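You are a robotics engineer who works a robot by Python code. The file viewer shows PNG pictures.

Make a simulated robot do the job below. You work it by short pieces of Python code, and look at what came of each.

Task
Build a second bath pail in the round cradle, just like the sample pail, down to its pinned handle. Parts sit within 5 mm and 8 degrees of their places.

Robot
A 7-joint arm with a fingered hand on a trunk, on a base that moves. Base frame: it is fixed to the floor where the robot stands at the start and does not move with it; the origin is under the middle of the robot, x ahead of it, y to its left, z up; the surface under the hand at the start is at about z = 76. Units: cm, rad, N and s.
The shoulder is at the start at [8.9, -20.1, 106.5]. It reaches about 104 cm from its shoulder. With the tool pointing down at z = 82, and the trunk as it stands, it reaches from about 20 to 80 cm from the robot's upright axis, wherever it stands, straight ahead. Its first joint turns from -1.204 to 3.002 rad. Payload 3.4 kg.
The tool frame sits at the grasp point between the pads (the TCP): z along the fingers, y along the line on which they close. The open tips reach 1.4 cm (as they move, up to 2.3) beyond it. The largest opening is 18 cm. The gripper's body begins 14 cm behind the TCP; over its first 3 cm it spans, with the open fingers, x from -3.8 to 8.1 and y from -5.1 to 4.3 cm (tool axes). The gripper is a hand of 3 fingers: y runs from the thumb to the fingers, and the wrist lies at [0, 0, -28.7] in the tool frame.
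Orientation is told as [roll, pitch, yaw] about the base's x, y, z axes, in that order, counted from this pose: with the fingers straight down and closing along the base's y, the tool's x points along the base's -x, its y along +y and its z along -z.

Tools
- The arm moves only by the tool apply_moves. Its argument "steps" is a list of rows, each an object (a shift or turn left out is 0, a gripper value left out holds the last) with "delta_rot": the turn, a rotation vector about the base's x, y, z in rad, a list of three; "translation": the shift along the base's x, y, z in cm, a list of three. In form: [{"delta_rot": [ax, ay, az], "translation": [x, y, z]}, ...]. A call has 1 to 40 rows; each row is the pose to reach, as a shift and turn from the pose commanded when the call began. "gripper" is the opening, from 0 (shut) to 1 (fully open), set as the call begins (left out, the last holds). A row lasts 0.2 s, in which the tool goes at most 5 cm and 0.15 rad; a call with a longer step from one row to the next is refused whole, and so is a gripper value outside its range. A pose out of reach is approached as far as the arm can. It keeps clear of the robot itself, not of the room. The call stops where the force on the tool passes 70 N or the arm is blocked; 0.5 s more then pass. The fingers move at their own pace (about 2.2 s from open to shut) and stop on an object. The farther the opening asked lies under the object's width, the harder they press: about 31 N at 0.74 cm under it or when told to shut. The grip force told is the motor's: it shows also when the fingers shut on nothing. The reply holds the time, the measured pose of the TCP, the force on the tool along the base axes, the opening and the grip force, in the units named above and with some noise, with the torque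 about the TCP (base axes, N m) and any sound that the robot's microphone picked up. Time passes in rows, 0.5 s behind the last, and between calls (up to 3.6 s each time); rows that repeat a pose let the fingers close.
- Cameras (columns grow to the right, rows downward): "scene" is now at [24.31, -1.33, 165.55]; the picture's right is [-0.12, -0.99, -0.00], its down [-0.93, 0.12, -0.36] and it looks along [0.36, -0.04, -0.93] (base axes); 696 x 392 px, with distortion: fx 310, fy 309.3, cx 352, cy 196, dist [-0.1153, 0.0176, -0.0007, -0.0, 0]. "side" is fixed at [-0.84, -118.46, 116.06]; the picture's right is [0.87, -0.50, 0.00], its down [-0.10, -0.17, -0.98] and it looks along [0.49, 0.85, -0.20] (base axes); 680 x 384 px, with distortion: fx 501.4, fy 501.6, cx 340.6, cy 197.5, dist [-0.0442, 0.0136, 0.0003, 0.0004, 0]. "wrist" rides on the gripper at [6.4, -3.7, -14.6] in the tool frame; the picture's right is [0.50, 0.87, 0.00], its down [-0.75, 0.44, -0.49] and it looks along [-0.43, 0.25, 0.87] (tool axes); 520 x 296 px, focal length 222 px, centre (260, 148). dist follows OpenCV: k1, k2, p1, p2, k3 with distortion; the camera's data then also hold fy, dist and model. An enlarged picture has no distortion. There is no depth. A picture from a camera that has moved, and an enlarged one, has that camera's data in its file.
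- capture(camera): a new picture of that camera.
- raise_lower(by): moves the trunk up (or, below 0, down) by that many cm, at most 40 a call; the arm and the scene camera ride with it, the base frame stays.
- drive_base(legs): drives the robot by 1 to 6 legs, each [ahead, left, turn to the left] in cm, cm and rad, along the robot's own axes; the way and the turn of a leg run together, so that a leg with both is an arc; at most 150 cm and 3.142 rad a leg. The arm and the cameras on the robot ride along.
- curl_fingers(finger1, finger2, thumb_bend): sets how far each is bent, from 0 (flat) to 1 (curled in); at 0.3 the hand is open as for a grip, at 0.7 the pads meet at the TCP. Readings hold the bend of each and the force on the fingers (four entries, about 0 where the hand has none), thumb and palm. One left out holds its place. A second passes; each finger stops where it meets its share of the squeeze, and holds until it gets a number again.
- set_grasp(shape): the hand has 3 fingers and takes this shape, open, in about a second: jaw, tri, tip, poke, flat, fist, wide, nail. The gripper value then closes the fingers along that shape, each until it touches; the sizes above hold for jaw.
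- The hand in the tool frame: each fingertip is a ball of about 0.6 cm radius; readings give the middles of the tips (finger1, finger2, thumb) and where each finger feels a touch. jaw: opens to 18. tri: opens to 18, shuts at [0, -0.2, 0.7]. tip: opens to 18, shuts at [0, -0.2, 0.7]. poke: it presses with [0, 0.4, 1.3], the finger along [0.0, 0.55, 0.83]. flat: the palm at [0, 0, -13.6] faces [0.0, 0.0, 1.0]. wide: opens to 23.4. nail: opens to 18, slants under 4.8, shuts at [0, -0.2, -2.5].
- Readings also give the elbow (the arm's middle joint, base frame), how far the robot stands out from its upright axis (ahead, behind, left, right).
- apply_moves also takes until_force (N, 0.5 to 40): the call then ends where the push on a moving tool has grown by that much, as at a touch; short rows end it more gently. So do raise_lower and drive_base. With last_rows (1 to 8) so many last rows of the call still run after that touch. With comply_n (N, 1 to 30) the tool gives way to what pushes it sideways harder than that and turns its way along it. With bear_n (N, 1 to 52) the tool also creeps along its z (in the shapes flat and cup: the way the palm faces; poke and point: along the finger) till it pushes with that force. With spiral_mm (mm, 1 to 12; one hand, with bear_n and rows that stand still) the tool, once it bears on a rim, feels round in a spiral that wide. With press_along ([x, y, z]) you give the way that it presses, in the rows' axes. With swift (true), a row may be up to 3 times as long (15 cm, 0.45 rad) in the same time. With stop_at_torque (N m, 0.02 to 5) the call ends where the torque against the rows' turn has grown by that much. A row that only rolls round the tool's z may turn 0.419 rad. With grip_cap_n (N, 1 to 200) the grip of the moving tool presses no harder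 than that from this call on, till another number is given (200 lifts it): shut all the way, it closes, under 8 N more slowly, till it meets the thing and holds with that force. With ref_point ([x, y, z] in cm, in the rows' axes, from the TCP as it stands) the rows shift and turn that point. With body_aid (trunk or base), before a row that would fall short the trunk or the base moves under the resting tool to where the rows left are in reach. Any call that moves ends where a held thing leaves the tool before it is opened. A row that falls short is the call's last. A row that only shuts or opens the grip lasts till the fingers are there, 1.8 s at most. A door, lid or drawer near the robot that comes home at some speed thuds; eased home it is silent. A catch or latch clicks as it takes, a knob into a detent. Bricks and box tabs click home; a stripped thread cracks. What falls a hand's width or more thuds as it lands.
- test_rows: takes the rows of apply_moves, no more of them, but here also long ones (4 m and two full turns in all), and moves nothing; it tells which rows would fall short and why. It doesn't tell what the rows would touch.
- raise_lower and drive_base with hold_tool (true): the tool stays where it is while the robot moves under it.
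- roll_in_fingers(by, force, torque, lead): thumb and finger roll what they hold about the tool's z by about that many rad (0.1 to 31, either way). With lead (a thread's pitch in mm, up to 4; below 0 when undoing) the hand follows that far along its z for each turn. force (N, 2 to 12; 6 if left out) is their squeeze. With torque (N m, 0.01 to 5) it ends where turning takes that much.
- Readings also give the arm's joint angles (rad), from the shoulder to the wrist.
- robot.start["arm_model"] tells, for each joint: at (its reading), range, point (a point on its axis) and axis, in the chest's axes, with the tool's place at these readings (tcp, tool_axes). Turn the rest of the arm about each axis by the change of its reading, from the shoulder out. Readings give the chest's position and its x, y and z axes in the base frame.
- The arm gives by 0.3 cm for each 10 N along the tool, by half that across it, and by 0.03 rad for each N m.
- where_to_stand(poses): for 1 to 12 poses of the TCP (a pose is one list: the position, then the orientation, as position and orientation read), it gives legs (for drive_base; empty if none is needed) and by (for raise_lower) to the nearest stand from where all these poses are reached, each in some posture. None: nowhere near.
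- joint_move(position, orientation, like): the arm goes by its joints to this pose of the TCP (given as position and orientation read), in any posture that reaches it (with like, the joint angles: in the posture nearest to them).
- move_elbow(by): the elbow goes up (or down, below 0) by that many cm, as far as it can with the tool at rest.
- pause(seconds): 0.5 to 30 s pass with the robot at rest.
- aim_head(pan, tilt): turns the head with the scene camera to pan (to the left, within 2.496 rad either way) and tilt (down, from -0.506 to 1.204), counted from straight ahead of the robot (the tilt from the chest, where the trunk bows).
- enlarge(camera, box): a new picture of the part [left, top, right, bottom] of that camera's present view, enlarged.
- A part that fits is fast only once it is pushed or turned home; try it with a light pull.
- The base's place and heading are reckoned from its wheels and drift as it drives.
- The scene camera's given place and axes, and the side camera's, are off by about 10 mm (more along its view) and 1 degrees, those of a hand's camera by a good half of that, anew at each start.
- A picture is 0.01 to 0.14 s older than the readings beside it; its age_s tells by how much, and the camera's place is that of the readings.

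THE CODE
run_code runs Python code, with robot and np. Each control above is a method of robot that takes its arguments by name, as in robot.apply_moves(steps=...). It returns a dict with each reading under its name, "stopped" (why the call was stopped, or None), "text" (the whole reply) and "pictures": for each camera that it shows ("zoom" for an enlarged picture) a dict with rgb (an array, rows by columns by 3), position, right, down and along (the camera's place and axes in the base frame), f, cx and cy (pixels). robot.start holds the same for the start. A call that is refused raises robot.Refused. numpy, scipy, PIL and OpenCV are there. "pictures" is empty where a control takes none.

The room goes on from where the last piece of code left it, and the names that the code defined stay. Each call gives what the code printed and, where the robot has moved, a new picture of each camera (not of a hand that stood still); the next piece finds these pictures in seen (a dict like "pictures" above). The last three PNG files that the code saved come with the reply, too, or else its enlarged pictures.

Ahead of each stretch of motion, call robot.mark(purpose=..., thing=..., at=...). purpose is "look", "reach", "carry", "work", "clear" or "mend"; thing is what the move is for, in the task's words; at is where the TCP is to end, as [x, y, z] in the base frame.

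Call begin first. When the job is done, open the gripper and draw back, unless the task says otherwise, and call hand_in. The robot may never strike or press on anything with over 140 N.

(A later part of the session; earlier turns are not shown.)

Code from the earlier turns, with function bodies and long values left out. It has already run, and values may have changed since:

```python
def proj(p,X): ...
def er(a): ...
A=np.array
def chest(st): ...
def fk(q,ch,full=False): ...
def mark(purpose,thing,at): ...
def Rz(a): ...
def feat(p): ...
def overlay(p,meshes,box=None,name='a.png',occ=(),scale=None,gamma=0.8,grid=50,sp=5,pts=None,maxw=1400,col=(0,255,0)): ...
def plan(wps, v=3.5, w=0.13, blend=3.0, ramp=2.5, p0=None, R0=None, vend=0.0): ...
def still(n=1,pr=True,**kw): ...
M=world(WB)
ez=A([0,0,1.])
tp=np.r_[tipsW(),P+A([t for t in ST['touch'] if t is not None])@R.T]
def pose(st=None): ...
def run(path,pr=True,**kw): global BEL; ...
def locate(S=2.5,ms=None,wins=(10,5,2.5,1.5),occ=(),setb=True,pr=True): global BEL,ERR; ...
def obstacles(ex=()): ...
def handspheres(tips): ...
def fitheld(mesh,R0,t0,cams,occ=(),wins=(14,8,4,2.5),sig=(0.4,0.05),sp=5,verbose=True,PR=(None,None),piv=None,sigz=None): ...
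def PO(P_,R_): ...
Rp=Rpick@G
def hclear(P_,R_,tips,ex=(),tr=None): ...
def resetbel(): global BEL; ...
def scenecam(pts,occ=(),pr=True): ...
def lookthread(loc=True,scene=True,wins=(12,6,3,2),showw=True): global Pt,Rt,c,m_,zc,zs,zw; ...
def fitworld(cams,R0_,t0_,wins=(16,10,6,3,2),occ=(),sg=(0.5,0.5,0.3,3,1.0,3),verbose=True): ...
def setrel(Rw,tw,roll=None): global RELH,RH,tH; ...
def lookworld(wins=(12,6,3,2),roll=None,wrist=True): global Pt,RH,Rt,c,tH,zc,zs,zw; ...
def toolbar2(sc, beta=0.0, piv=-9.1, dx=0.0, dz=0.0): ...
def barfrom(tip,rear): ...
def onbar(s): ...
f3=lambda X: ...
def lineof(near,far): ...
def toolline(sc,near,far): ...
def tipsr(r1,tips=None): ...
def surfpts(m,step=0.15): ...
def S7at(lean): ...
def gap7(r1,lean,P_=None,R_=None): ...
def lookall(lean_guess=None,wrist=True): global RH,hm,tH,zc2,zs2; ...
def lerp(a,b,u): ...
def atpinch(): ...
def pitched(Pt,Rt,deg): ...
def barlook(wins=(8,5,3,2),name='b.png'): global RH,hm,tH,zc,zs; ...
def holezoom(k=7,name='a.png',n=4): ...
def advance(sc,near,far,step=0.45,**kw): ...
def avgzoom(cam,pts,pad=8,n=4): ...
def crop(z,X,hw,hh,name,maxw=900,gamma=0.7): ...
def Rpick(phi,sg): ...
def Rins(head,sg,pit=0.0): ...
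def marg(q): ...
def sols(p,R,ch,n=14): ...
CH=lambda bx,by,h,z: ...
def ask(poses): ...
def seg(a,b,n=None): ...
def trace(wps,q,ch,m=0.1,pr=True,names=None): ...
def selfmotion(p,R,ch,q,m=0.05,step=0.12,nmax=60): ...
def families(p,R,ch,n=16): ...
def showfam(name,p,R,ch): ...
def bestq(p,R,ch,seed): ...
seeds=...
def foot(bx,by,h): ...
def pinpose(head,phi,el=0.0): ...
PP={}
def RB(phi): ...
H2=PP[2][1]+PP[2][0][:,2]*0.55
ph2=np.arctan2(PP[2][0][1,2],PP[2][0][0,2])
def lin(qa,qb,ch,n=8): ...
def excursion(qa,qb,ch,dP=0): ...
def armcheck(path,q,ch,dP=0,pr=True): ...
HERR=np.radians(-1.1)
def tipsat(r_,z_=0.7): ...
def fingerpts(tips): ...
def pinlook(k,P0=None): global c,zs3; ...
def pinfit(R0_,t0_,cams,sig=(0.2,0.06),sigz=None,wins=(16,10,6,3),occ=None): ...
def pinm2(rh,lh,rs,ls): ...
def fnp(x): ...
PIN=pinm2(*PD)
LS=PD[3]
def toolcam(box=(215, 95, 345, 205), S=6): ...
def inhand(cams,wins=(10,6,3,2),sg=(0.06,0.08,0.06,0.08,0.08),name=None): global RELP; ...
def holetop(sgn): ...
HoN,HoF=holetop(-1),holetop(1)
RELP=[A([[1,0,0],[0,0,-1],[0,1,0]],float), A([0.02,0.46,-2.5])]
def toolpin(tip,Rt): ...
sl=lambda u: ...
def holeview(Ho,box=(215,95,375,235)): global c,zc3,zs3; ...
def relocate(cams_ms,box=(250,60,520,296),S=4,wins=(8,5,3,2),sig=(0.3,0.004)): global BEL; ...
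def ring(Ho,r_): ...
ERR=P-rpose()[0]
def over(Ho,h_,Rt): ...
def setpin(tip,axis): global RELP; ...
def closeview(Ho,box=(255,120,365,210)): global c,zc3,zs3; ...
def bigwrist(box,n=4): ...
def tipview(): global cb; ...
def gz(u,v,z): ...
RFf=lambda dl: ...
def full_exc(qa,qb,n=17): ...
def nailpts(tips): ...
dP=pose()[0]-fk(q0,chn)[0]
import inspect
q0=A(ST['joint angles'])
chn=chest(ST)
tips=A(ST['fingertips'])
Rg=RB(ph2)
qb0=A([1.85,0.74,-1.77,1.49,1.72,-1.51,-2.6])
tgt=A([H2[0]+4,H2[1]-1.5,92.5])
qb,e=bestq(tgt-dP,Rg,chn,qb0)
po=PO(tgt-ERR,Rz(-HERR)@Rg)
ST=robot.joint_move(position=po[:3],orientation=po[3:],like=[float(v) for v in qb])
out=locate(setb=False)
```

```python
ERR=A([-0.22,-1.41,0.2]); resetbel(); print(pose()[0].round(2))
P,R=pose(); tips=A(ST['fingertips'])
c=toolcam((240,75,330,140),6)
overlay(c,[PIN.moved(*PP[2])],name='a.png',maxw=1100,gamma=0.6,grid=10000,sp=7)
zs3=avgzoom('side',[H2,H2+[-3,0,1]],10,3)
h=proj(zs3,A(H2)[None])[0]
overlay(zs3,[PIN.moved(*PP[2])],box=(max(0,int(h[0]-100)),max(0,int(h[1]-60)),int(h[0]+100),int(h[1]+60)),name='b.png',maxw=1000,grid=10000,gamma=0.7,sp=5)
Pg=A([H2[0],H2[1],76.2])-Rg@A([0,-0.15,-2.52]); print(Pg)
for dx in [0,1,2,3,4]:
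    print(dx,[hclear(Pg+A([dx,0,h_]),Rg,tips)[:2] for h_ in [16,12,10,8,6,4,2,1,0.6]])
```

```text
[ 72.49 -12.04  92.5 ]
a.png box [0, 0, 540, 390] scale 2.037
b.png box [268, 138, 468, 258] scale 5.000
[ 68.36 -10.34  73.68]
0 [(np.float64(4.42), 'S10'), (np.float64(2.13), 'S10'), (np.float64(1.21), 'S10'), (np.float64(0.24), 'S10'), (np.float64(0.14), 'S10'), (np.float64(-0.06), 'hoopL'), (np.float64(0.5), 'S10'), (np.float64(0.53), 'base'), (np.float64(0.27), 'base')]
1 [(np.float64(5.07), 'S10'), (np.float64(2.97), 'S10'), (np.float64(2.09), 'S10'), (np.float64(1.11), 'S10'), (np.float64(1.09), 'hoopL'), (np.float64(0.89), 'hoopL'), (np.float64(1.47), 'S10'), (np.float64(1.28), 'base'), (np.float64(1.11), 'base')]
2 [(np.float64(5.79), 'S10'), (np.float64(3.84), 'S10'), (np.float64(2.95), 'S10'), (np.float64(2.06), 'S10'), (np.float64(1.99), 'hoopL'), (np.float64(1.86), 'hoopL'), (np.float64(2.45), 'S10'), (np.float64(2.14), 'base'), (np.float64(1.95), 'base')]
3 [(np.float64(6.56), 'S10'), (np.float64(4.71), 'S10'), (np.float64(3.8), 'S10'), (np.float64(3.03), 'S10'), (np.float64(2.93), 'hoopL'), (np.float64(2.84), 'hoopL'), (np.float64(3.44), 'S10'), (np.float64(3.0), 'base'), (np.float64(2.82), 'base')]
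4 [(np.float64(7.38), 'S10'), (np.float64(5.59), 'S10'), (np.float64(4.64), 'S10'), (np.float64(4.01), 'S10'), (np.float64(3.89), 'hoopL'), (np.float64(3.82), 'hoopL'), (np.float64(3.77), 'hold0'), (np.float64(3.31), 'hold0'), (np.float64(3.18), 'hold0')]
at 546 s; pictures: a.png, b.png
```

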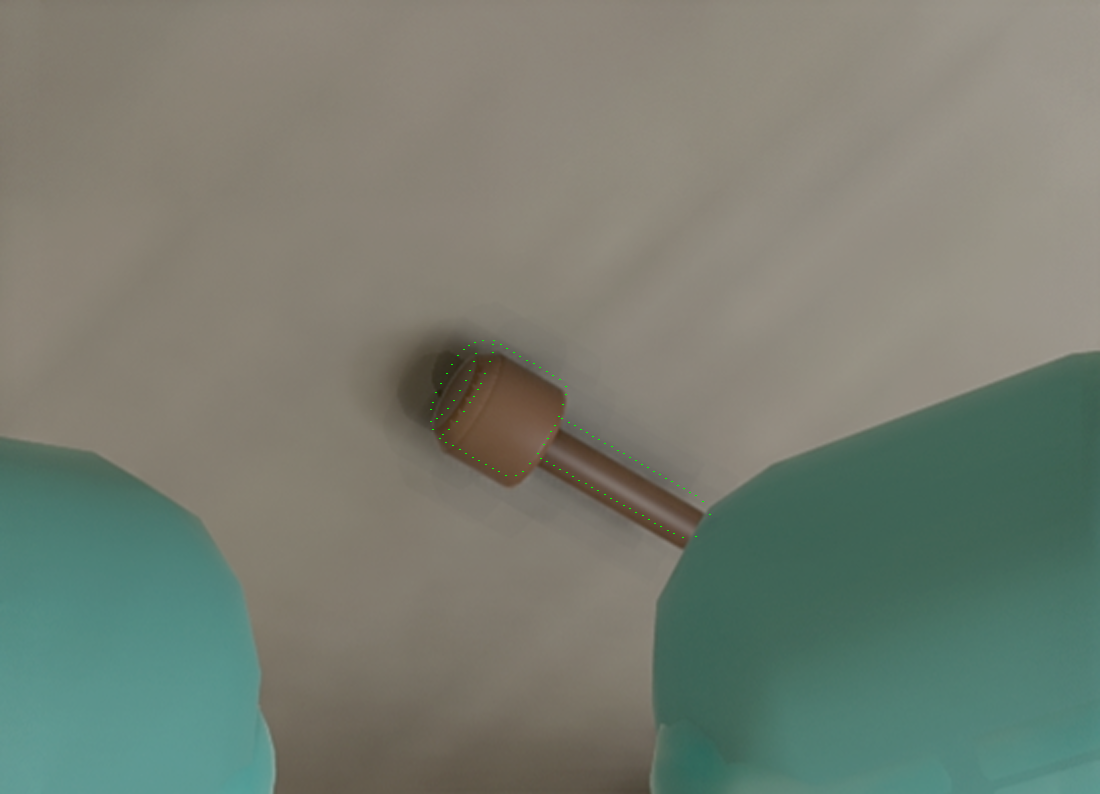

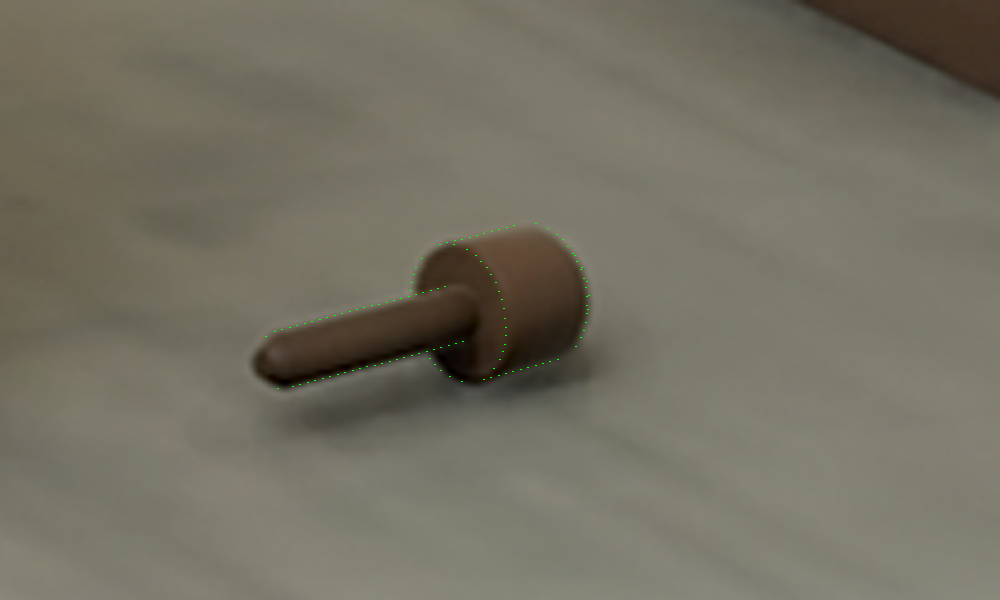

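```python
t26=A([[1.65,0.97,-2.45],[-1.65,0.97,-2.45],[0,-1.95,-2.47]])
wp=[(4,16),(3,10),(2,6),(1.2,4.2),(0.6,3.0),(0.25,2.5),(0,2.2),(0,1.5),(0,1),(0,0.7)]
tr=obstacles(())
for dx,h_ in wp:
    P_=Pg+er(ph2)*dx+ez*h_
    S=handspheres(t26); S[:81,3]=np.tile(np.repeat([0.85,0.75,0.58],9),3)
    X=S[:,:3]@Rg.T+P_; d,j=tr[0].query(X); d=d-S[:,3]; o=np.argsort(d)
    seenN={}
    for a in o[:60]:
        nm=tr[1][j[a]]
        if nm not in seenN: seenN[nm]=(round(d[a],2),int(a),X[a].round(1))
    print(dx,h_,seenN)
print(M['base'].V.min(0),M['base'].V.max(0))
```

```text
4 16 {'S10': (np.float64(7.07), 44, array([68.7, -5.5, 93.5])), 'post3': (np.float64(10.87), 26, array([ 71.7, -11.4,  92.1])), 'S7': (np.float64(14.15), 87, array([ 69.3, -10.7, 104.5]))}
3 10 {'S10': (np.float64(3.65), 35, array([66. , -3.6, 92. ])), 'hoopL': (np.float64(4.65), 43, array([67.5, -5.4, 88. ])), 'hold0': (np.float64(8.85), 80, array([73.2, -9.4, 86.2])), 'post3': (np.float64(8.97), 23, array([ 70.2, -12.8,  86.6]))}
2 6 {'hoopL': (np.float64(1.85), 35, array([65. , -3.8, 88. ])), 'S10': (np.float64(2.38), 34, array([65.4, -4.3, 88.7])), 'base': (np.float64(6.02), 49, array([67.9, -7.2, 82.8])), 'hold0': (np.float64(6.6), 77, array([73.2, -9.4, 83.2])), 'S9': (np.float64(6.76), 88, array([67.3, -8.9, 94.5])), 'blk6': (np.float64(8.06), 17, array([ 68.6, -15.1,  83.5])), 'post3': (np.float64(8.1), 24, array([ 69.4, -12.6,  82.5]))}
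1.2 4.2 {'hoopL': (np.float64(0.95), 35, array([64.2, -4. , 86.2])), 'S10': (np.float64(2.4), 39, array([64.9, -4.7, 84.5])), 'base': (np.float64(3.76), 44, array([66. , -6. , 81.7])), 'S9': (np.float64(5.21), 88, array([66.5, -9.1, 92.7])), 'hold0': (np.float64(5.84), 71, array([74.1, -9.2, 83.1])), 'post3': (np.float64(6.04), 87, array([ 66.6, -11.3,  92.7])), 'blk6': (np.float64(7.45), 17, array([ 67.8, -15.2,  81.7]))}
0.6 3.0 {'S10': (np.float64(0.91), 35, array([63.6, -4.1, 85. ])), 'hoopL': (np.float64(1.01), 34, array([64.1, -4.6, 85.7])), 'base': (np.float64(2.45), 44, array([65.4, -6.1, 80.5])), 'S9': (np.float64(4.27), 88, array([65.9, -9.2, 91.5])), 'post3': (np.float64(4.88), 87, array([ 66. , -11.4,  91.5])), 'hold0': (np.float64(5.35), 69, array([74.7, -9.1, 82.8]))}
0.25 2.5 {'S10': (np.float64(0.63), 35, array([63.3, -4.2, 84.5])), 'hoopL': (np.float64(0.98), 34, array([63.7, -4.6, 85.2])), 'base': (np.float64(1.88), 44, array([65.1, -6.2, 80. ])), 'S9': (np.float64(3.84), 88, array([65.6, -9.2, 91. ])), 'post3': (np.float64(4.34), 87, array([ 65.6, -11.4,  91. ])), 'hold0': (np.float64(5.19), 69, array([74.3, -9.2, 82.3]))}
0 2.2 {'S10': (np.float64(0.43), 35, array([63.1, -4.2, 84.2])), 'hoopL': (np.float64(1.02), 33, array([63.9, -5.2, 85.5])), 'base': (np.float64(1.52), 44, array([64.8, -6.2, 79.7])), 'hoopS': (np.float64(2.45), 42, array([64.4, -5.7, 80.8])), 'S9': (np.float64(3.57), 88, array([65.3, -9.3, 90.7])), 'post3': (np.float64(4.0), 87, array([ 65.4, -11.5,  90.7])), 'hold0': (np.float64(5.12), 68, array([74.6, -9.1, 82.5]))}
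0 1.5 {'S10': (np.float64(0.49), 35, array([63.1, -4.2, 83.5])), 'base': (np.float64(0.87), 44, array([64.8, -6.2, 79. ])), 'hoopL': (np.float64(1.55), 32, array([64.3, -5.7, 85.5])), 'hoopS': (np.float64(2.13), 41, array([64.2, -5.5, 80.7])), 'post3': (np.float64(3.31), 88, array([65.3, -9.3, 90. ])), 'S9': (np.float64(4.01), 81, array([ 68.4, -10.3,  92.7])), 'hold0': (np.float64(4.66), 68, array([74.6, -9.1, 81.8]))}
0 1 {'base': (np.float64(0.45), 44, array([64.8, -6.2, 78.5])), 'S10': (np.float64(0.53), 35, array([63.1, -4.2, 83. ])), 'hoopL': (np.float64(1.77), 32, array([64.3, -5.7, 85. ])), 'hoopS': (np.float64(1.88), 40, array([63.9, -5.2, 80.8])), 'post3': (np.float64(3.1), 88, array([65.3, -9.3, 89.5])), 'S9': (np.float64(3.83), 81, array([ 68.4, -10.3,  92.2])), 'hold0': (np.float64(4.32), 67, array([75.2, -9. , 81.7]))}
0 0.7 {'base': (np.float64(0.23), 44, array([64.8, -6.2, 78.2])), 'S10': (np.float64(0.56), 35, array([63.1, -4.2, 82.7])), 'hoopS': (np.float64(1.79), 40, array([63.9, -5.2, 80.5])), 'hoopL': (np.float64(1.93), 32, array([64.3, -5.7, 84.7])), 'post3': (np.float64(2.99), 88, array([65.3, -9.3, 89.2])), 'hold0': (np.float64(4.13), 67, array([75.2, -9. , 81.4])), 'S9': (np.float64(4.8), 82, array([ 68.4, -10.3,  94.4]))}
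[ 42.13 -13.57  76.2 ] [64.77  9.07 77.53]
at 546 s; pictures: none, as the robot has not moved
```

```python
W=lambda dx,h_:(Pg+er(ph2)*dx+ez*h_,Rg)
path=plan([W(2.6,8),W(1.8,5.2),W(0.9,3.4)],v=3.0,blend=2.0)
print(len(path)); Q_=armcheck(path,A(ST['joint angles']),chest(ST),pose()[0]-fk(A(ST['joint angles']),chest(ST))[0])
print([hclear(p_,R_,t26)[0] for p_,R_ in path])
mark('reach','second pin',Pg+ez*0.7)
run(path,gripper=2.68/18)
print(ST['text'])
pinlook(2)
```

```text
8
towel/rail min [11.1  8.6] at [0 0] end q [ 1.61  0.79 -1.8   1.62  1.52 -1.31 -2.5 ] margin 0.4
[np.float64(8.98), np.float64(7.67), np.float64(5.95), np.float64(4.25), np.float64(2.55), np.float64(1.63), np.float64(0.97), np.float64(0.92)]
t 548.3 stop None 
 pos [69.35, -8.84, 76.84] ori [-0.001, -0.002, 1.783] F [0.5, -0.4, 0.3] M [-0.01, -0.01, -0.01] w 2.77 gf 0.1 
 tips [[1.71, 1.01, -2.54], [-1.68, 0.95, -2.44], [0.02, -1.96, -2.55]] ff [0.1, 0.0, 0.1, 0.0, 0.0, 0.0] 
 q [1.587, 0.798, -1.765, 1.62, 1.501, -1.328, -2.519] elbow [38.77, -27.44, 114.72]
 extra {"joints allow a turn about the tool's z of": [5.585, -0.349]}
clock: 548.3
position: [69.35, -8.84, 76.84]
orientation: [-0.001, -0.002, 1.783]
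wrist_force: [0.5, -0.4, 0.3]
moment: [-0.01, -0.01, -0.01]
grip_width: 2.77
finger_force: 0.1
shape: nail
bend: [0.7, 0.7, 0.48]
finger forces: [0.1, 0.0, 0.1, 0.0, 0.0, 0.0]
fingertips: [[1.71, 1.01, -2.54], [-1.68, 0.95, -2.44], [0.02, -1.96, -2.55]]
joint angles: [1.587, 0.798, -1.765, 1.62, 1.501, -1.328, -2.519]
elbow: [38.77, -27.44, 114.72]
joints allow a turn about the tool's z of: [5.585, -0.349]
trunk travel left (down, up): [-28.1, 26.1]
robot x, y, heading: [4.91, 18.18, 0.001]
stands out: [74.0, 26.7, 26.5, 53.8]
chest position: [7.9, 17.6, 117.6]
chest axes: [[0.9958, 0.0008, -0.0921], [-0.0004, 1.0, 0.0045], [0.0921, -0.0045, 0.9957]]
head pan, tilt: [-0.122, 1.196]
b.png box [225, 120, 465, 250] scale 4.583
a.png box [0, 0, 780, 660] scale 1.410
at 548 s; pictures: scene, wrist, side, b.png, a.png
```

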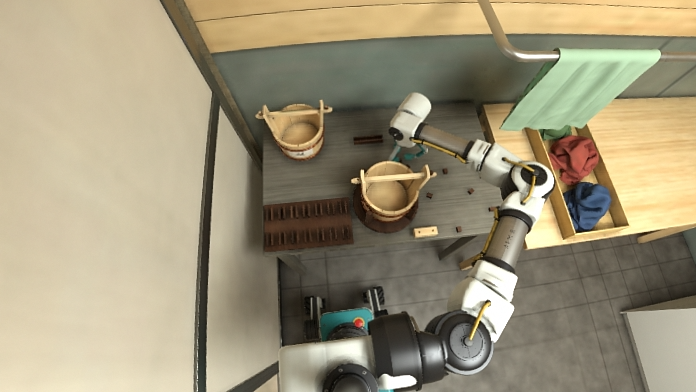

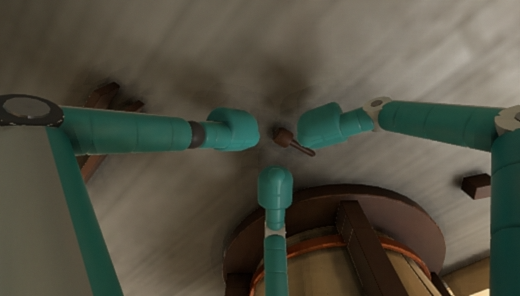

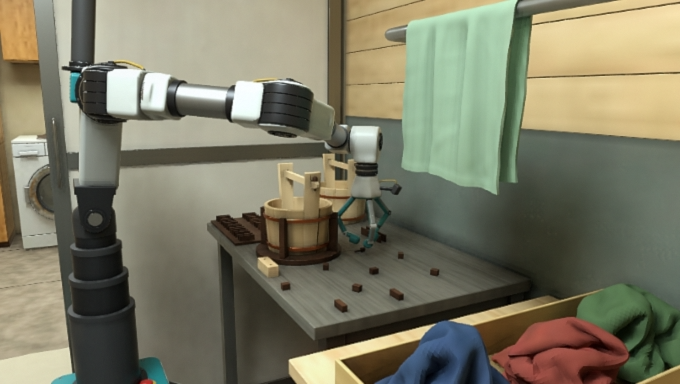

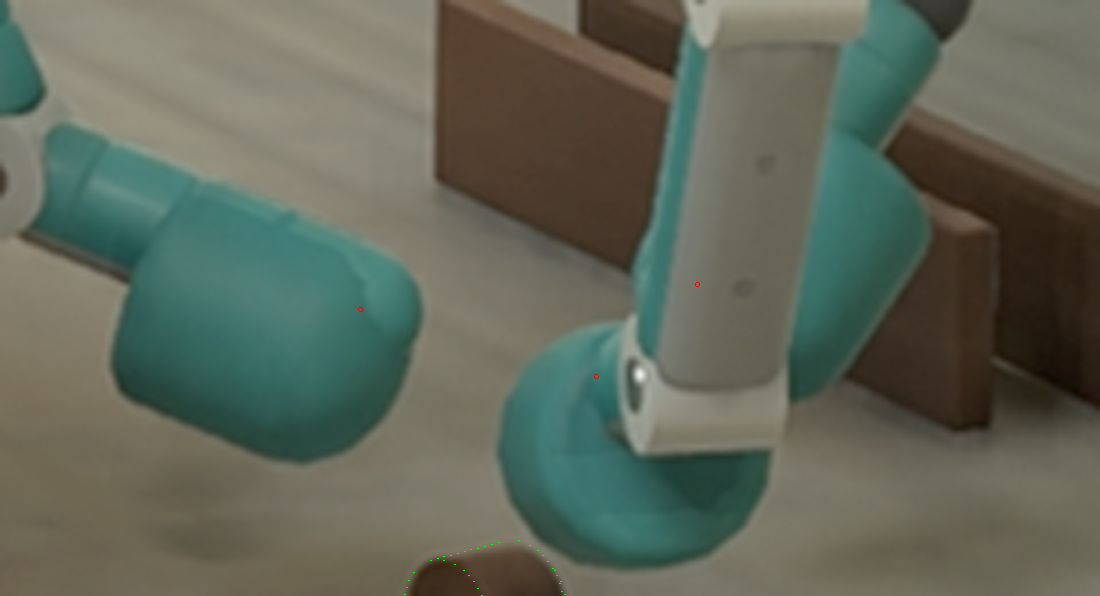

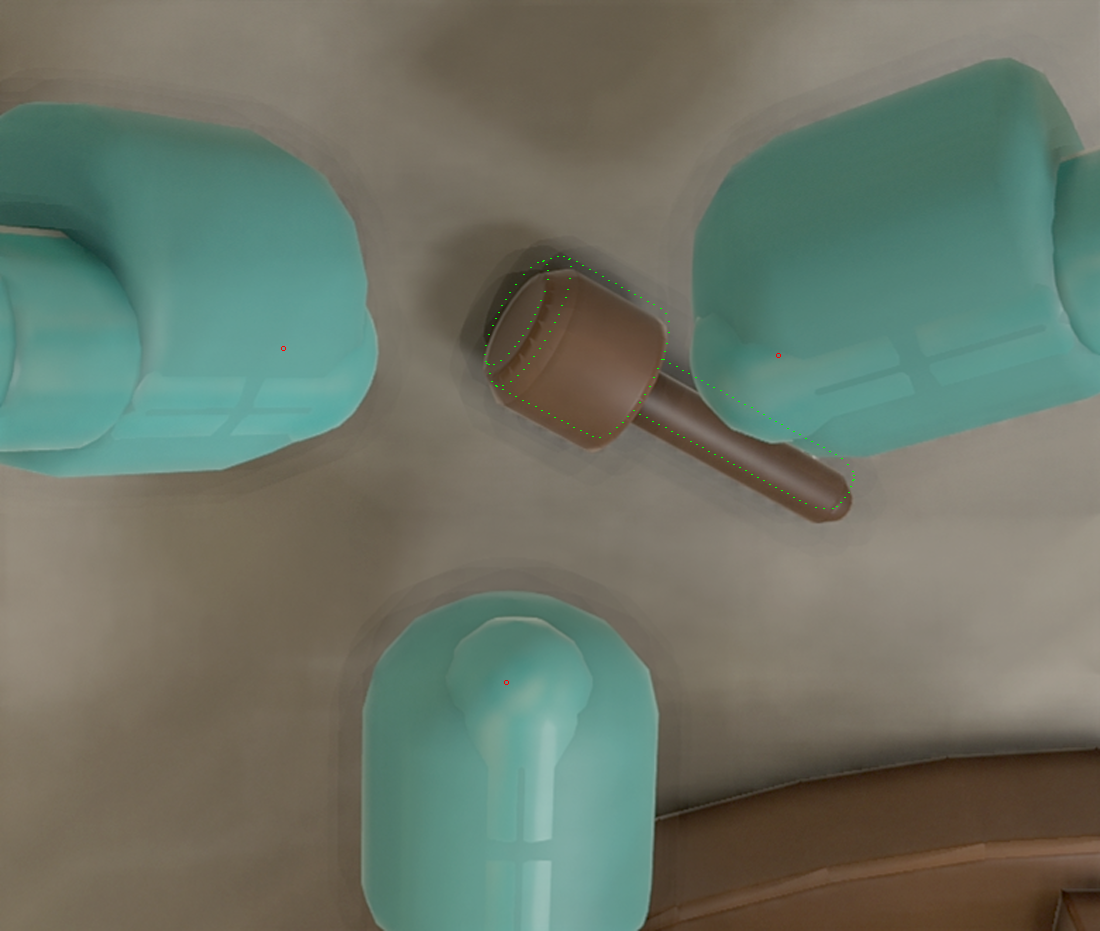

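```python
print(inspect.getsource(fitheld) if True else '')
feat(c)
Rp,tp=pinfit(*PP[2],[c],sig=(0.2,0.06),sigz=0.03)
print(Rp[:,2],np.degrees(np.arctan2(Rp[1,2],Rp[0,2])),pose()[0].round(2),ERR)
overlay(c,[PIN.moved(Rp,tp)],name='a.png',maxw=1100,gamma=0.6,grid=10000,sp=7)
```

```text
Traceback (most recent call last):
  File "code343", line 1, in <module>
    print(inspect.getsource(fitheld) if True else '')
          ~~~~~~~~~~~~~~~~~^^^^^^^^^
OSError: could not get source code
at 548 s; pictures: none, as the robot has not moved
```

```python
feat(c)
Rp,tp=pinfit(*PP[2],[c],sig=(0.2,0.06),sigz=0.03)
print(Rp[:,2],np.degrees(np.arctan2(Rp[1,2],Rp[0,2])),pose()[0].round(2),ERR)
overlay(c,[PIN.moved(Rp,tp)],name='a.png',maxw=1100,gamma=0.6,grid=10000,sp=7)
```

```text
n [130] med 0.34 in1px 0.71
head in tool [-0.11  0.79  0.26] axis [ 0.   -1.    0.01] tip in tool [-0.11  3.64  0.24] | world head [ 68.45 -10.22  76.82]
[ 0.98  0.19 -0.01] 10.726926011003753 [ 69.25 -10.17  77.08] [-0.22 -1.41  0.2 ]
a.png box [0, 0, 780, 660] scale 1.410
at 548 s; pictures: a.png
```

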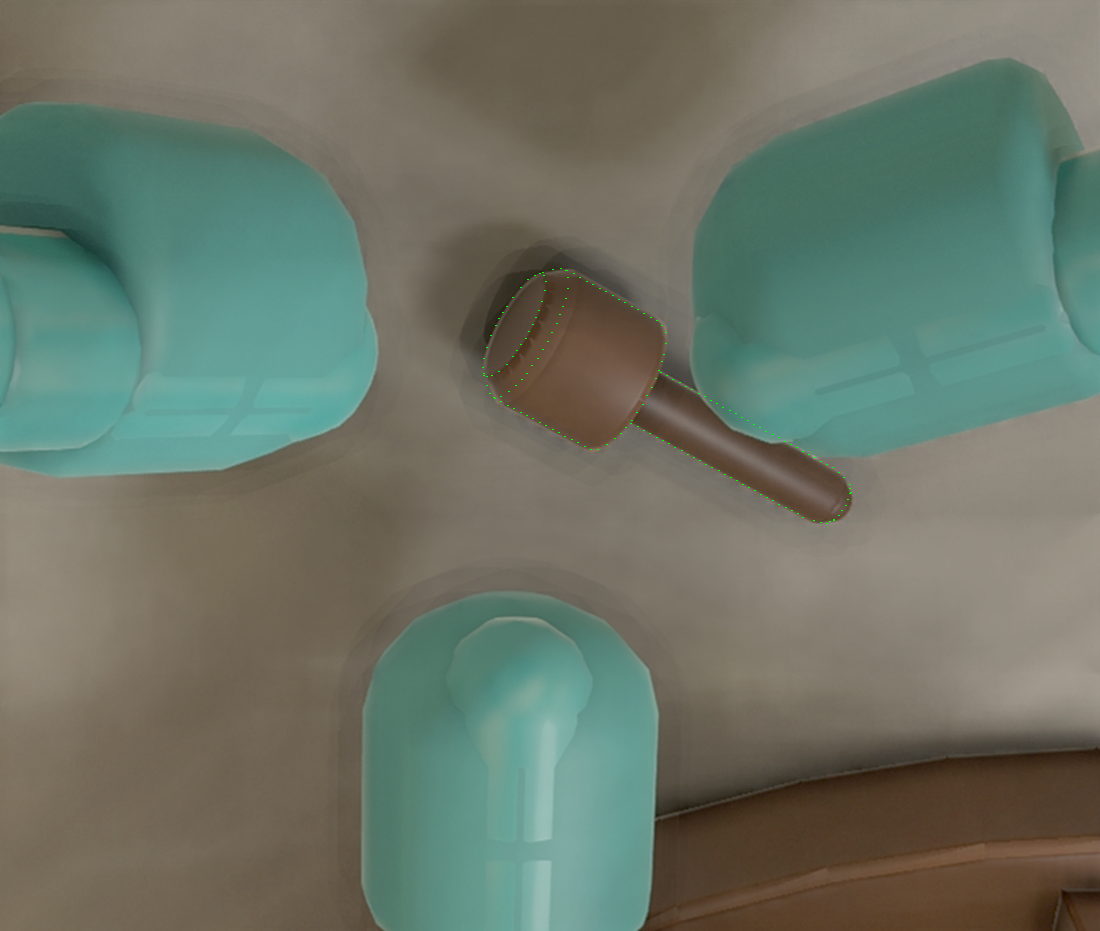

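```python
PP[2]=(Rp,tp); H2=tp+Rp[:,2]*0.55
Pg=A([H2[0],H2[1],76.2])-Rg@A([0,-0.15,-2.52])
W=lambda dx,h_:(Pg+er(ph2)*dx+ez*h_,Rg)
path=[W(0.65,3.05),W(0.35,2.7),W(0.1,2.35),W(0,2.0),W(0,1.65),W(0,1.35),W(0,1.1),W(0,0.95),W(0,0.85),W(0,0.75),W(0,0.65),W(0,0.55),W(0,0.45),W(0,0.35),W(0,0.25)]
mark('reach','second pin',Pg+ez*0.7)
run(path,until_force=2.5)
print(pose()[0].round(2),(Pg+ez*0.7).round(2))
pinlook(2)
```

```text
t 551.6 stop stopped in row 14: the force on the tool changed by as much as was asked; the commanded pose now lies on the row's line, as far along as the tool got 
 pos [68.53, -8.94, 74.22] ori [-0.002, -0.002, 1.785] F [-0.2, 1.8, 2.2] M [-0.02, -0.03, -0.01] w 2.72 gf 0.1 
 tips [[1.71, 1.01, -2.54], [-1.68, 0.95, -2.44], [0.04, -1.85, -2.51]] ff [0.0, 0.0, 0.0, 0.0, 2.3, 0.0] 
 q [1.557, 0.803, -1.798, 1.628, 1.473, -1.274, -2.506] elbow [38.24, -27.21, 114.09]
 extra {'touch': [None, None, [-0.03, -1.92, -1.79]], "joints allow a turn about the tool's z of": [5.585, -0.349], 'stopped in row 14': "the force on the tool changed by as much as was asked; the commanded pose now lies on the row's line, as far along as the tool got"}
belief reset from the readings
[ 68.31 -10.35  74.42] [ 68.3  -10.25  74.38]
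b.png box [225, 120, 465, 250] scale 4.583
a.png box [0, 0, 780, 660] scale 1.410
at 552 s; pictures: scene, wrist, side, b.png, a.png
```

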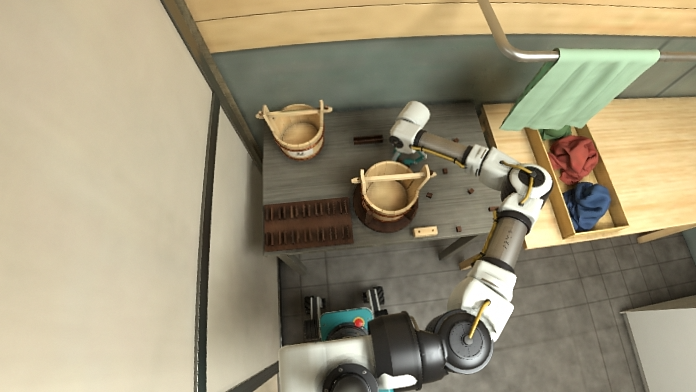

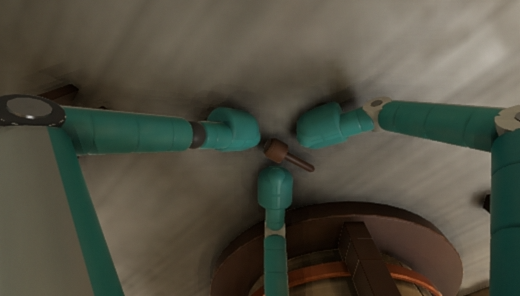

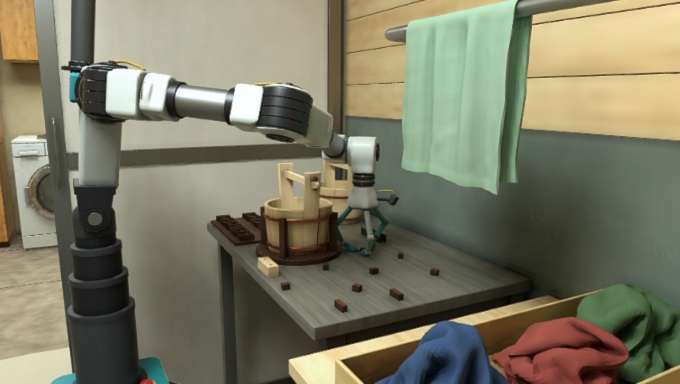

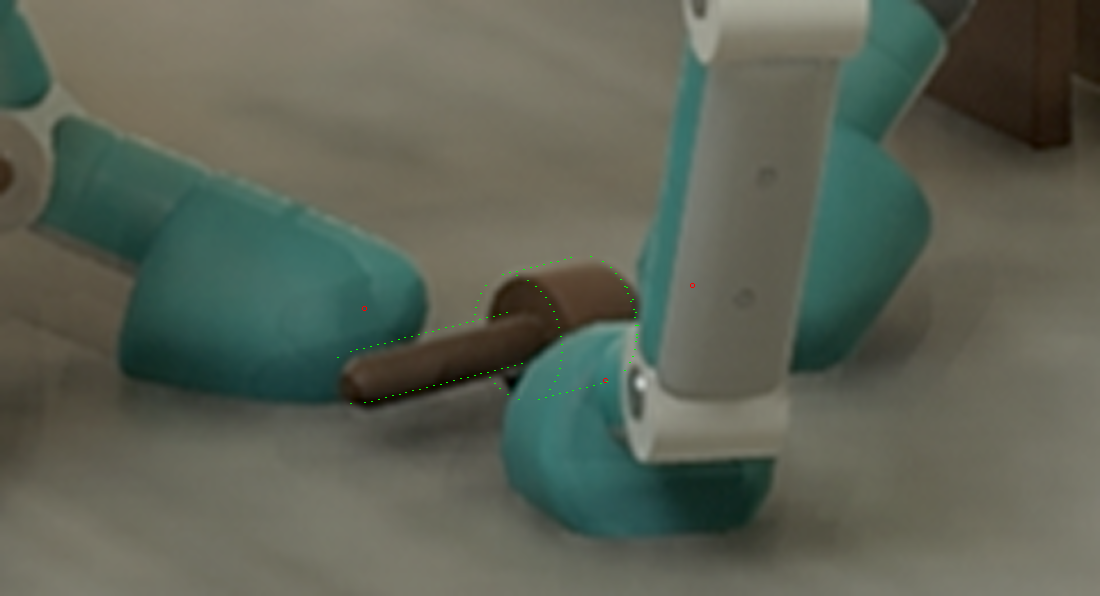

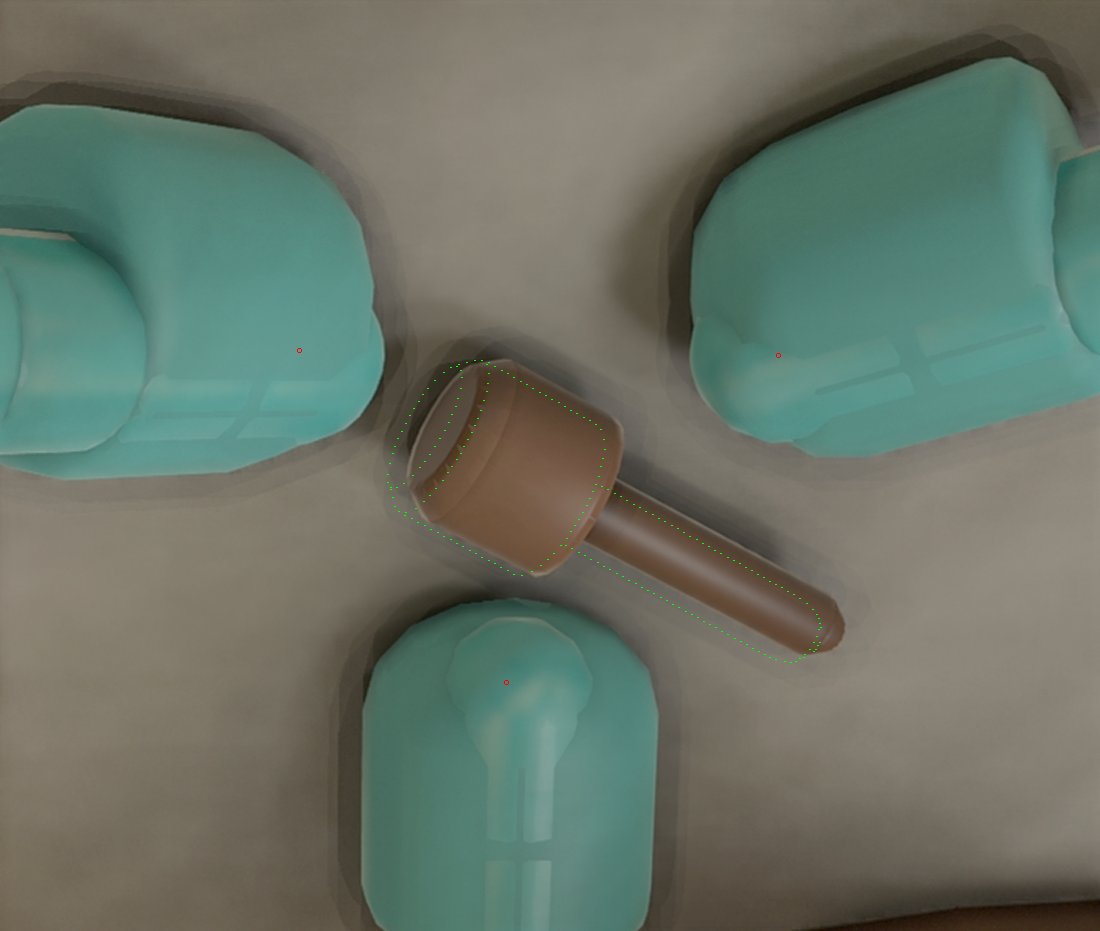

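```python
feat(c)
Rp,tp=pinfit(*PP[2],[c],sig=(0.2,0.06),sigz=0.03)
```

```text
n [182] med 0.48 in1px 0.70
head in tool [-0.02 -0.2  -2.4 ] axis [-0.03 -1.    0.08] tip in tool [ 0.07  2.64 -2.64] | world head [ 68.49 -10.3   76.82]
at 552 s; pictures: none, as the robot has not moved
```

```python
mark('reach','second pin',pose()[0])
still(1,gripper=0,grip_cap_n=4)
print(ST['grip_width'],ST['finger_force'],ST['fingertips'],ST['finger forces'])
P0=pose()[0].copy()
W2=lambda dx,dz:(P0+er(ph2)*dx+ez*dz,Rg)
if 0.5<ST['grip_width']<2.0:
    mark('carry','second pin',W2(2.4,6.5)[0])
    run([W2(0,0.5),W2(0.15,1.3),W2(0.6,2.2),W2(1.2,3.3),W2(1.8,4.6),W2(2.2,5.8),W2(2.4,6.5)])
setpin([-0.025,2.825,-2.445],[0.012,-1,-0.022])
P,R=pose(); c=toolcam(); overlay(c,[PIN.moved(R@RELP[0],P+R@RELP[1])],name='a.png',maxw=1100,gamma=0.6,grid=10000,sp=7)
```

```text
t 552.9 stop None 
 pos [68.34, -9.02, 74.1] ori [-0.001, -0.002, 1.783] F [0.0, -0.1, 0.0] M [0.02, 0.01, -0.02] w 1.25 gf 4.2 
 tips [[1.15, 0.58, -2.5], [-1.09, 0.58, -2.48], [-0.05, -1.14, -2.62]] ff [2.5, 2.7, 0.0, 0.1, 2.5, 0.1] 
 q [1.555, 0.805, -1.798, 1.63, 1.475, -1.276, -2.506] elbow [38.23, -27.47, 114.1]
 extra {'mean force': [0.28, 0.15, 1.48], 'touch': [[0.6, 0.57, -2.53], [-0.62, 0.4, -2.51], [0.06, -0.6, -2.5]], "joints allow a turn about the tool's z of": [5.585, -0.349]}
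1.25 4.2 [[1.15, 0.58, -2.5], [-1.09, 0.58, -2.48], [-0.05, -1.14, -2.62]] [2.5, 2.7, 0.0, 0.1, 2.5, 0.1]
t 554.8 stop None 
 pos [70.78, -8.42, 80.79] ori [0.001, 0.004, 1.762] F [-0.8, 0.0, 0.3] M [-0.02, 0.0, 0.01] w 1.24 gf 3.9 
 tips [[1.15, 0.58, -2.5], [-1.09, 0.58, -2.48], [-0.05, -1.14, -2.62]] ff [2.4, 2.7, 0.0, 0.1, 2.4, 0.0] 
 q [1.634, 0.77, -1.735, 1.58, 1.545, -1.396, -2.515] elbow [39.32, -26.46, 116.4]
 extra {'touch': [[0.56, 0.43, -2.44], [-0.71, 0.43, -2.52], [0.03, -0.61, -2.65]], "joints allow a turn about the tool's z of": [5.411, -0.349]}
a.png box [0, 0, 780, 660] scale 1.410
at 555 s; pictures: scene, wrist, side, a.png
```

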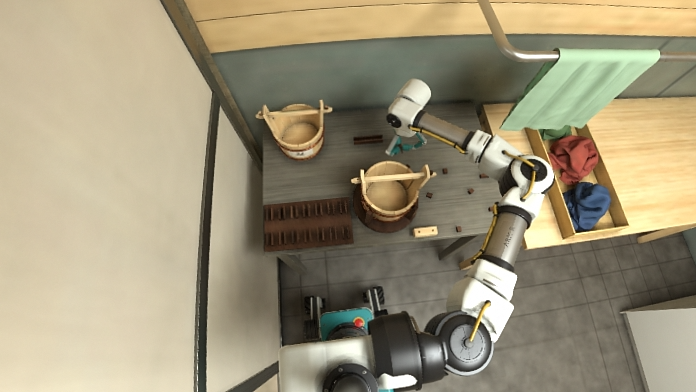

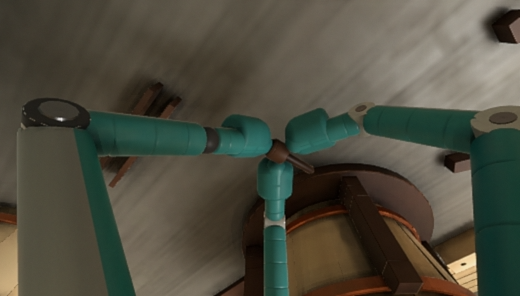

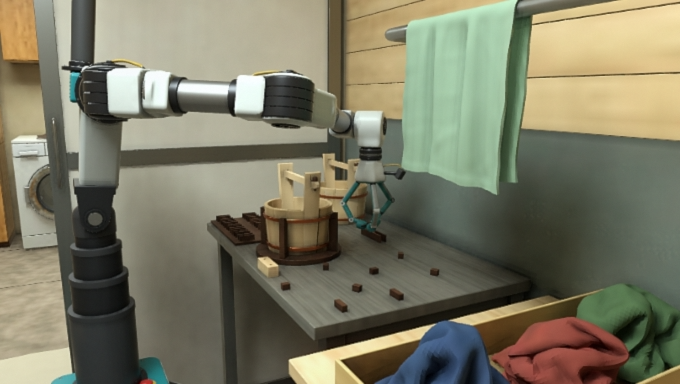

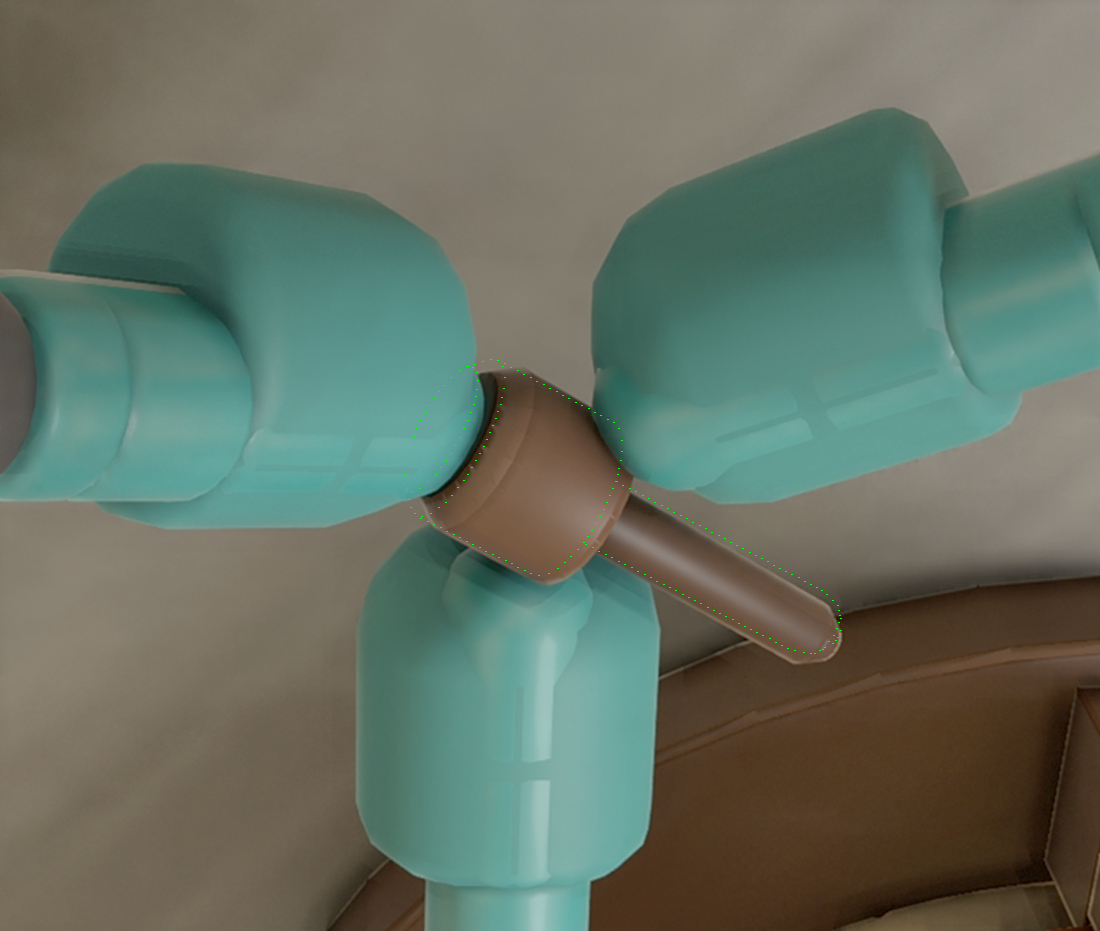

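```python
REL1=[RELP[0].copy(),RELP[1].copy()]
cbw=bigwrist((245,115,335,190))
inhand([cbw],name='a.png',sg=(0.06,0.08,0.04,0.03,0.05))
P,R=pose(); m=PIN.moved(R@RELP[0],P+R@RELP[1]); T=A(ST['fingertips'])@R.T+P
zs3=avgzoom('side',T,10,4); h=proj(zs3,T.mean(0)[None])[0]
overlay(zs3,[m],box=(max(0,int(h[0]-120)),max(0,int(h[1]-70)),int(h[0]+120),int(h[1]+60)),name='b.png',maxw=1100,grid=10000,gamma=0.7,pts=T,sp=5)
```

```text
n [160] med 0.40 in1px 0.75
pin origin [-0.02  0.44 -2.5 ] axis [ 0.02 -1.    0.03] tip [-0.08  2.82 -2.57]
a.png box [0, 0, 540, 450] scale 1.852
b.png box [224, 121, 464, 251] scale 4.583
at 555 s; pictures: a.png, b.png
```

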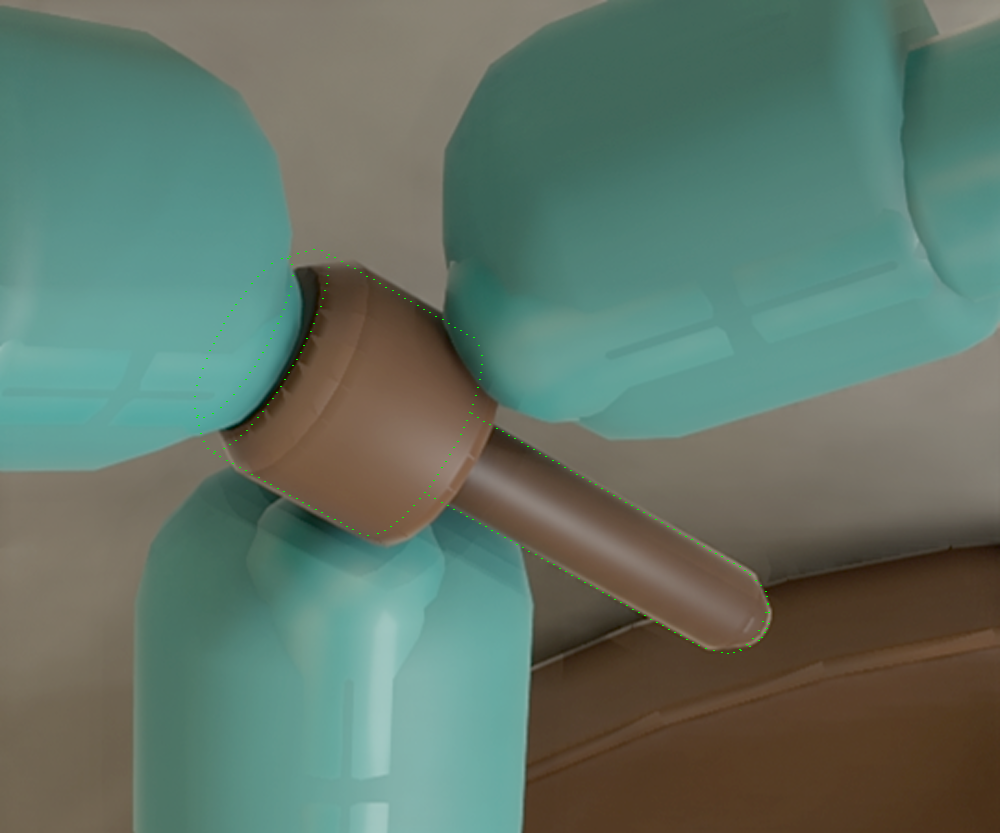

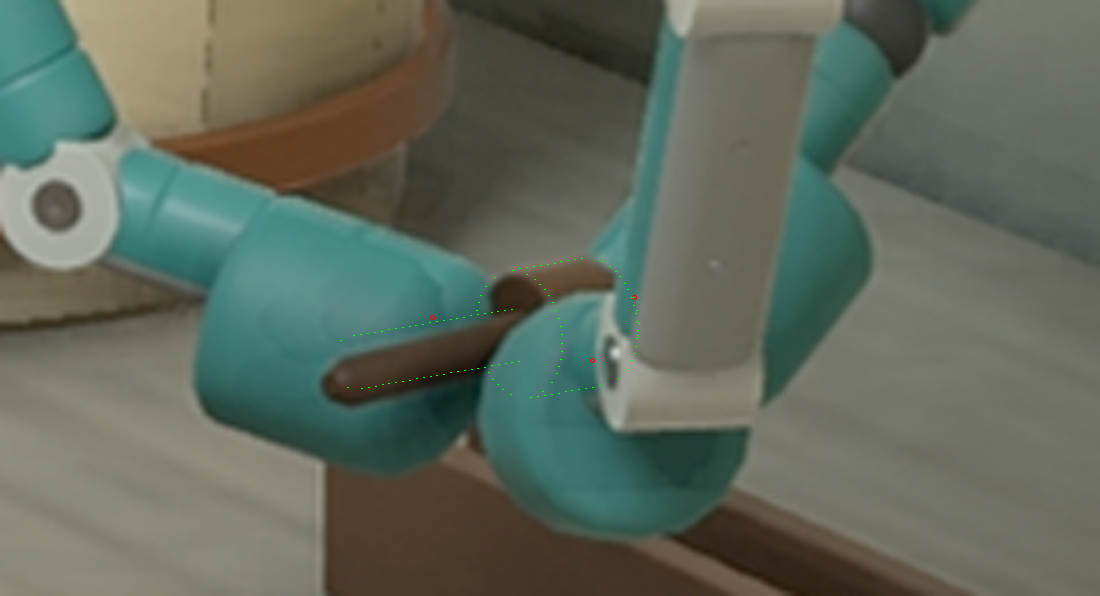

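```python
from scipy.ndimage import map_coordinates, gaussian_filter
def shankline(cam,Rp_,tp_,ss=np.linspace(0.75,1.9,14),hw=0.6,score=None):
    a=Rp_[:,2]; im=cam['rgb'].astype(float); sc=gaussian_filter(im[...,0]-im[...,1],1.0) if score is None else score
    p0,p1=proj(cam,A([tp_,tp_-a*LS])); u=(p1-p0)/np.linalg.norm(p1-p0); n=A([-u[1],u[0]])
    pxcm=cam['f']/((tp_-A(cam['position']))@A(cam['along']))
    out=[]
    for s in ss:
        c0=proj(cam,(tp_-a*s)[None])[0]; t=np.linspace(-hw,hw,121)*pxcm
        v=map_coordinates(sc,[c0[1]+n[1]*t,c0[0]+n[0]*t],order=1)
        hi=np.percentile(v,90); lo=np.percentile(v,10); idx=np.where(v>(hi+lo)/2)[0]
        out.append([s,t[idx[0]]/pxcm,t[idx[-1]]/pxcm])
    return A(out),n
Rp_,tp_=R@RELP[0],P+R@RELP[1]
o,n=shankline(zs3,Rp_,tp_); print(o.round(3),n)
print(np.polyfit(o[:,0],(o[:,1]+o[:,2])/2,1), (o[:,2]-o[:,1]).mean())
print(zs3['right'],zs3['down'])
```

```text
[[ 0.75 -0.56  0.2 ]
 [ 0.84 -0.6   0.19]
 [ 0.93 -0.6   0.19]
 [ 1.01 -0.6   0.19]
 [ 1.1  -0.6   0.18]
 [ 1.19 -0.6   0.17]
 [ 1.28 -0.6   0.17]
 [ 1.37 -0.6   0.16]
 [ 1.46 -0.6   0.16]
 [ 1.55 -0.44  0.15]
 [ 1.64 -0.42  0.14]
 [ 1.72 -0.41  0.14]
 [ 1.81 -0.4   0.13]
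 [ 1.9  -0.4   0.12]] [-0.17 -0.99]
[ 0.07 -0.27] 0.6942857142857142
[ 0.87 -0.5   0.01] [-0.09 -0.17 -0.98]
at 555 s; pictures: none, as the robot has not moved
```

```python
setpin([-0.02,2.84,-2.41],[0.01,-1,-0.04])
inhand([cbw],name='a.png',sg=(0.06,0.08,0.015,0.002,0.05))
print(seeds['F2'])
import inspect
print(HoF,HoN,ST['joint angles'])
```

```text
n [180] med 0.37 in1px 0.84
pin origin [ 0.    0.48 -2.51] axis [ 0.07 -1.   -0.04] tip [-0.16  2.86 -2.42]
a.png box [0, 0, 540, 450] scale 1.852
[ 0.6  -0.1   0.3   1.4  -1.97 -1.65 -2.2 ]
[53.96  8.05 96.85] [ 52.82 -13.11  96.94] [1.634, 0.77, -1.735, 1.58, 1.545, -1.396, -2.515]
at 555 s; pictures: a.png
```

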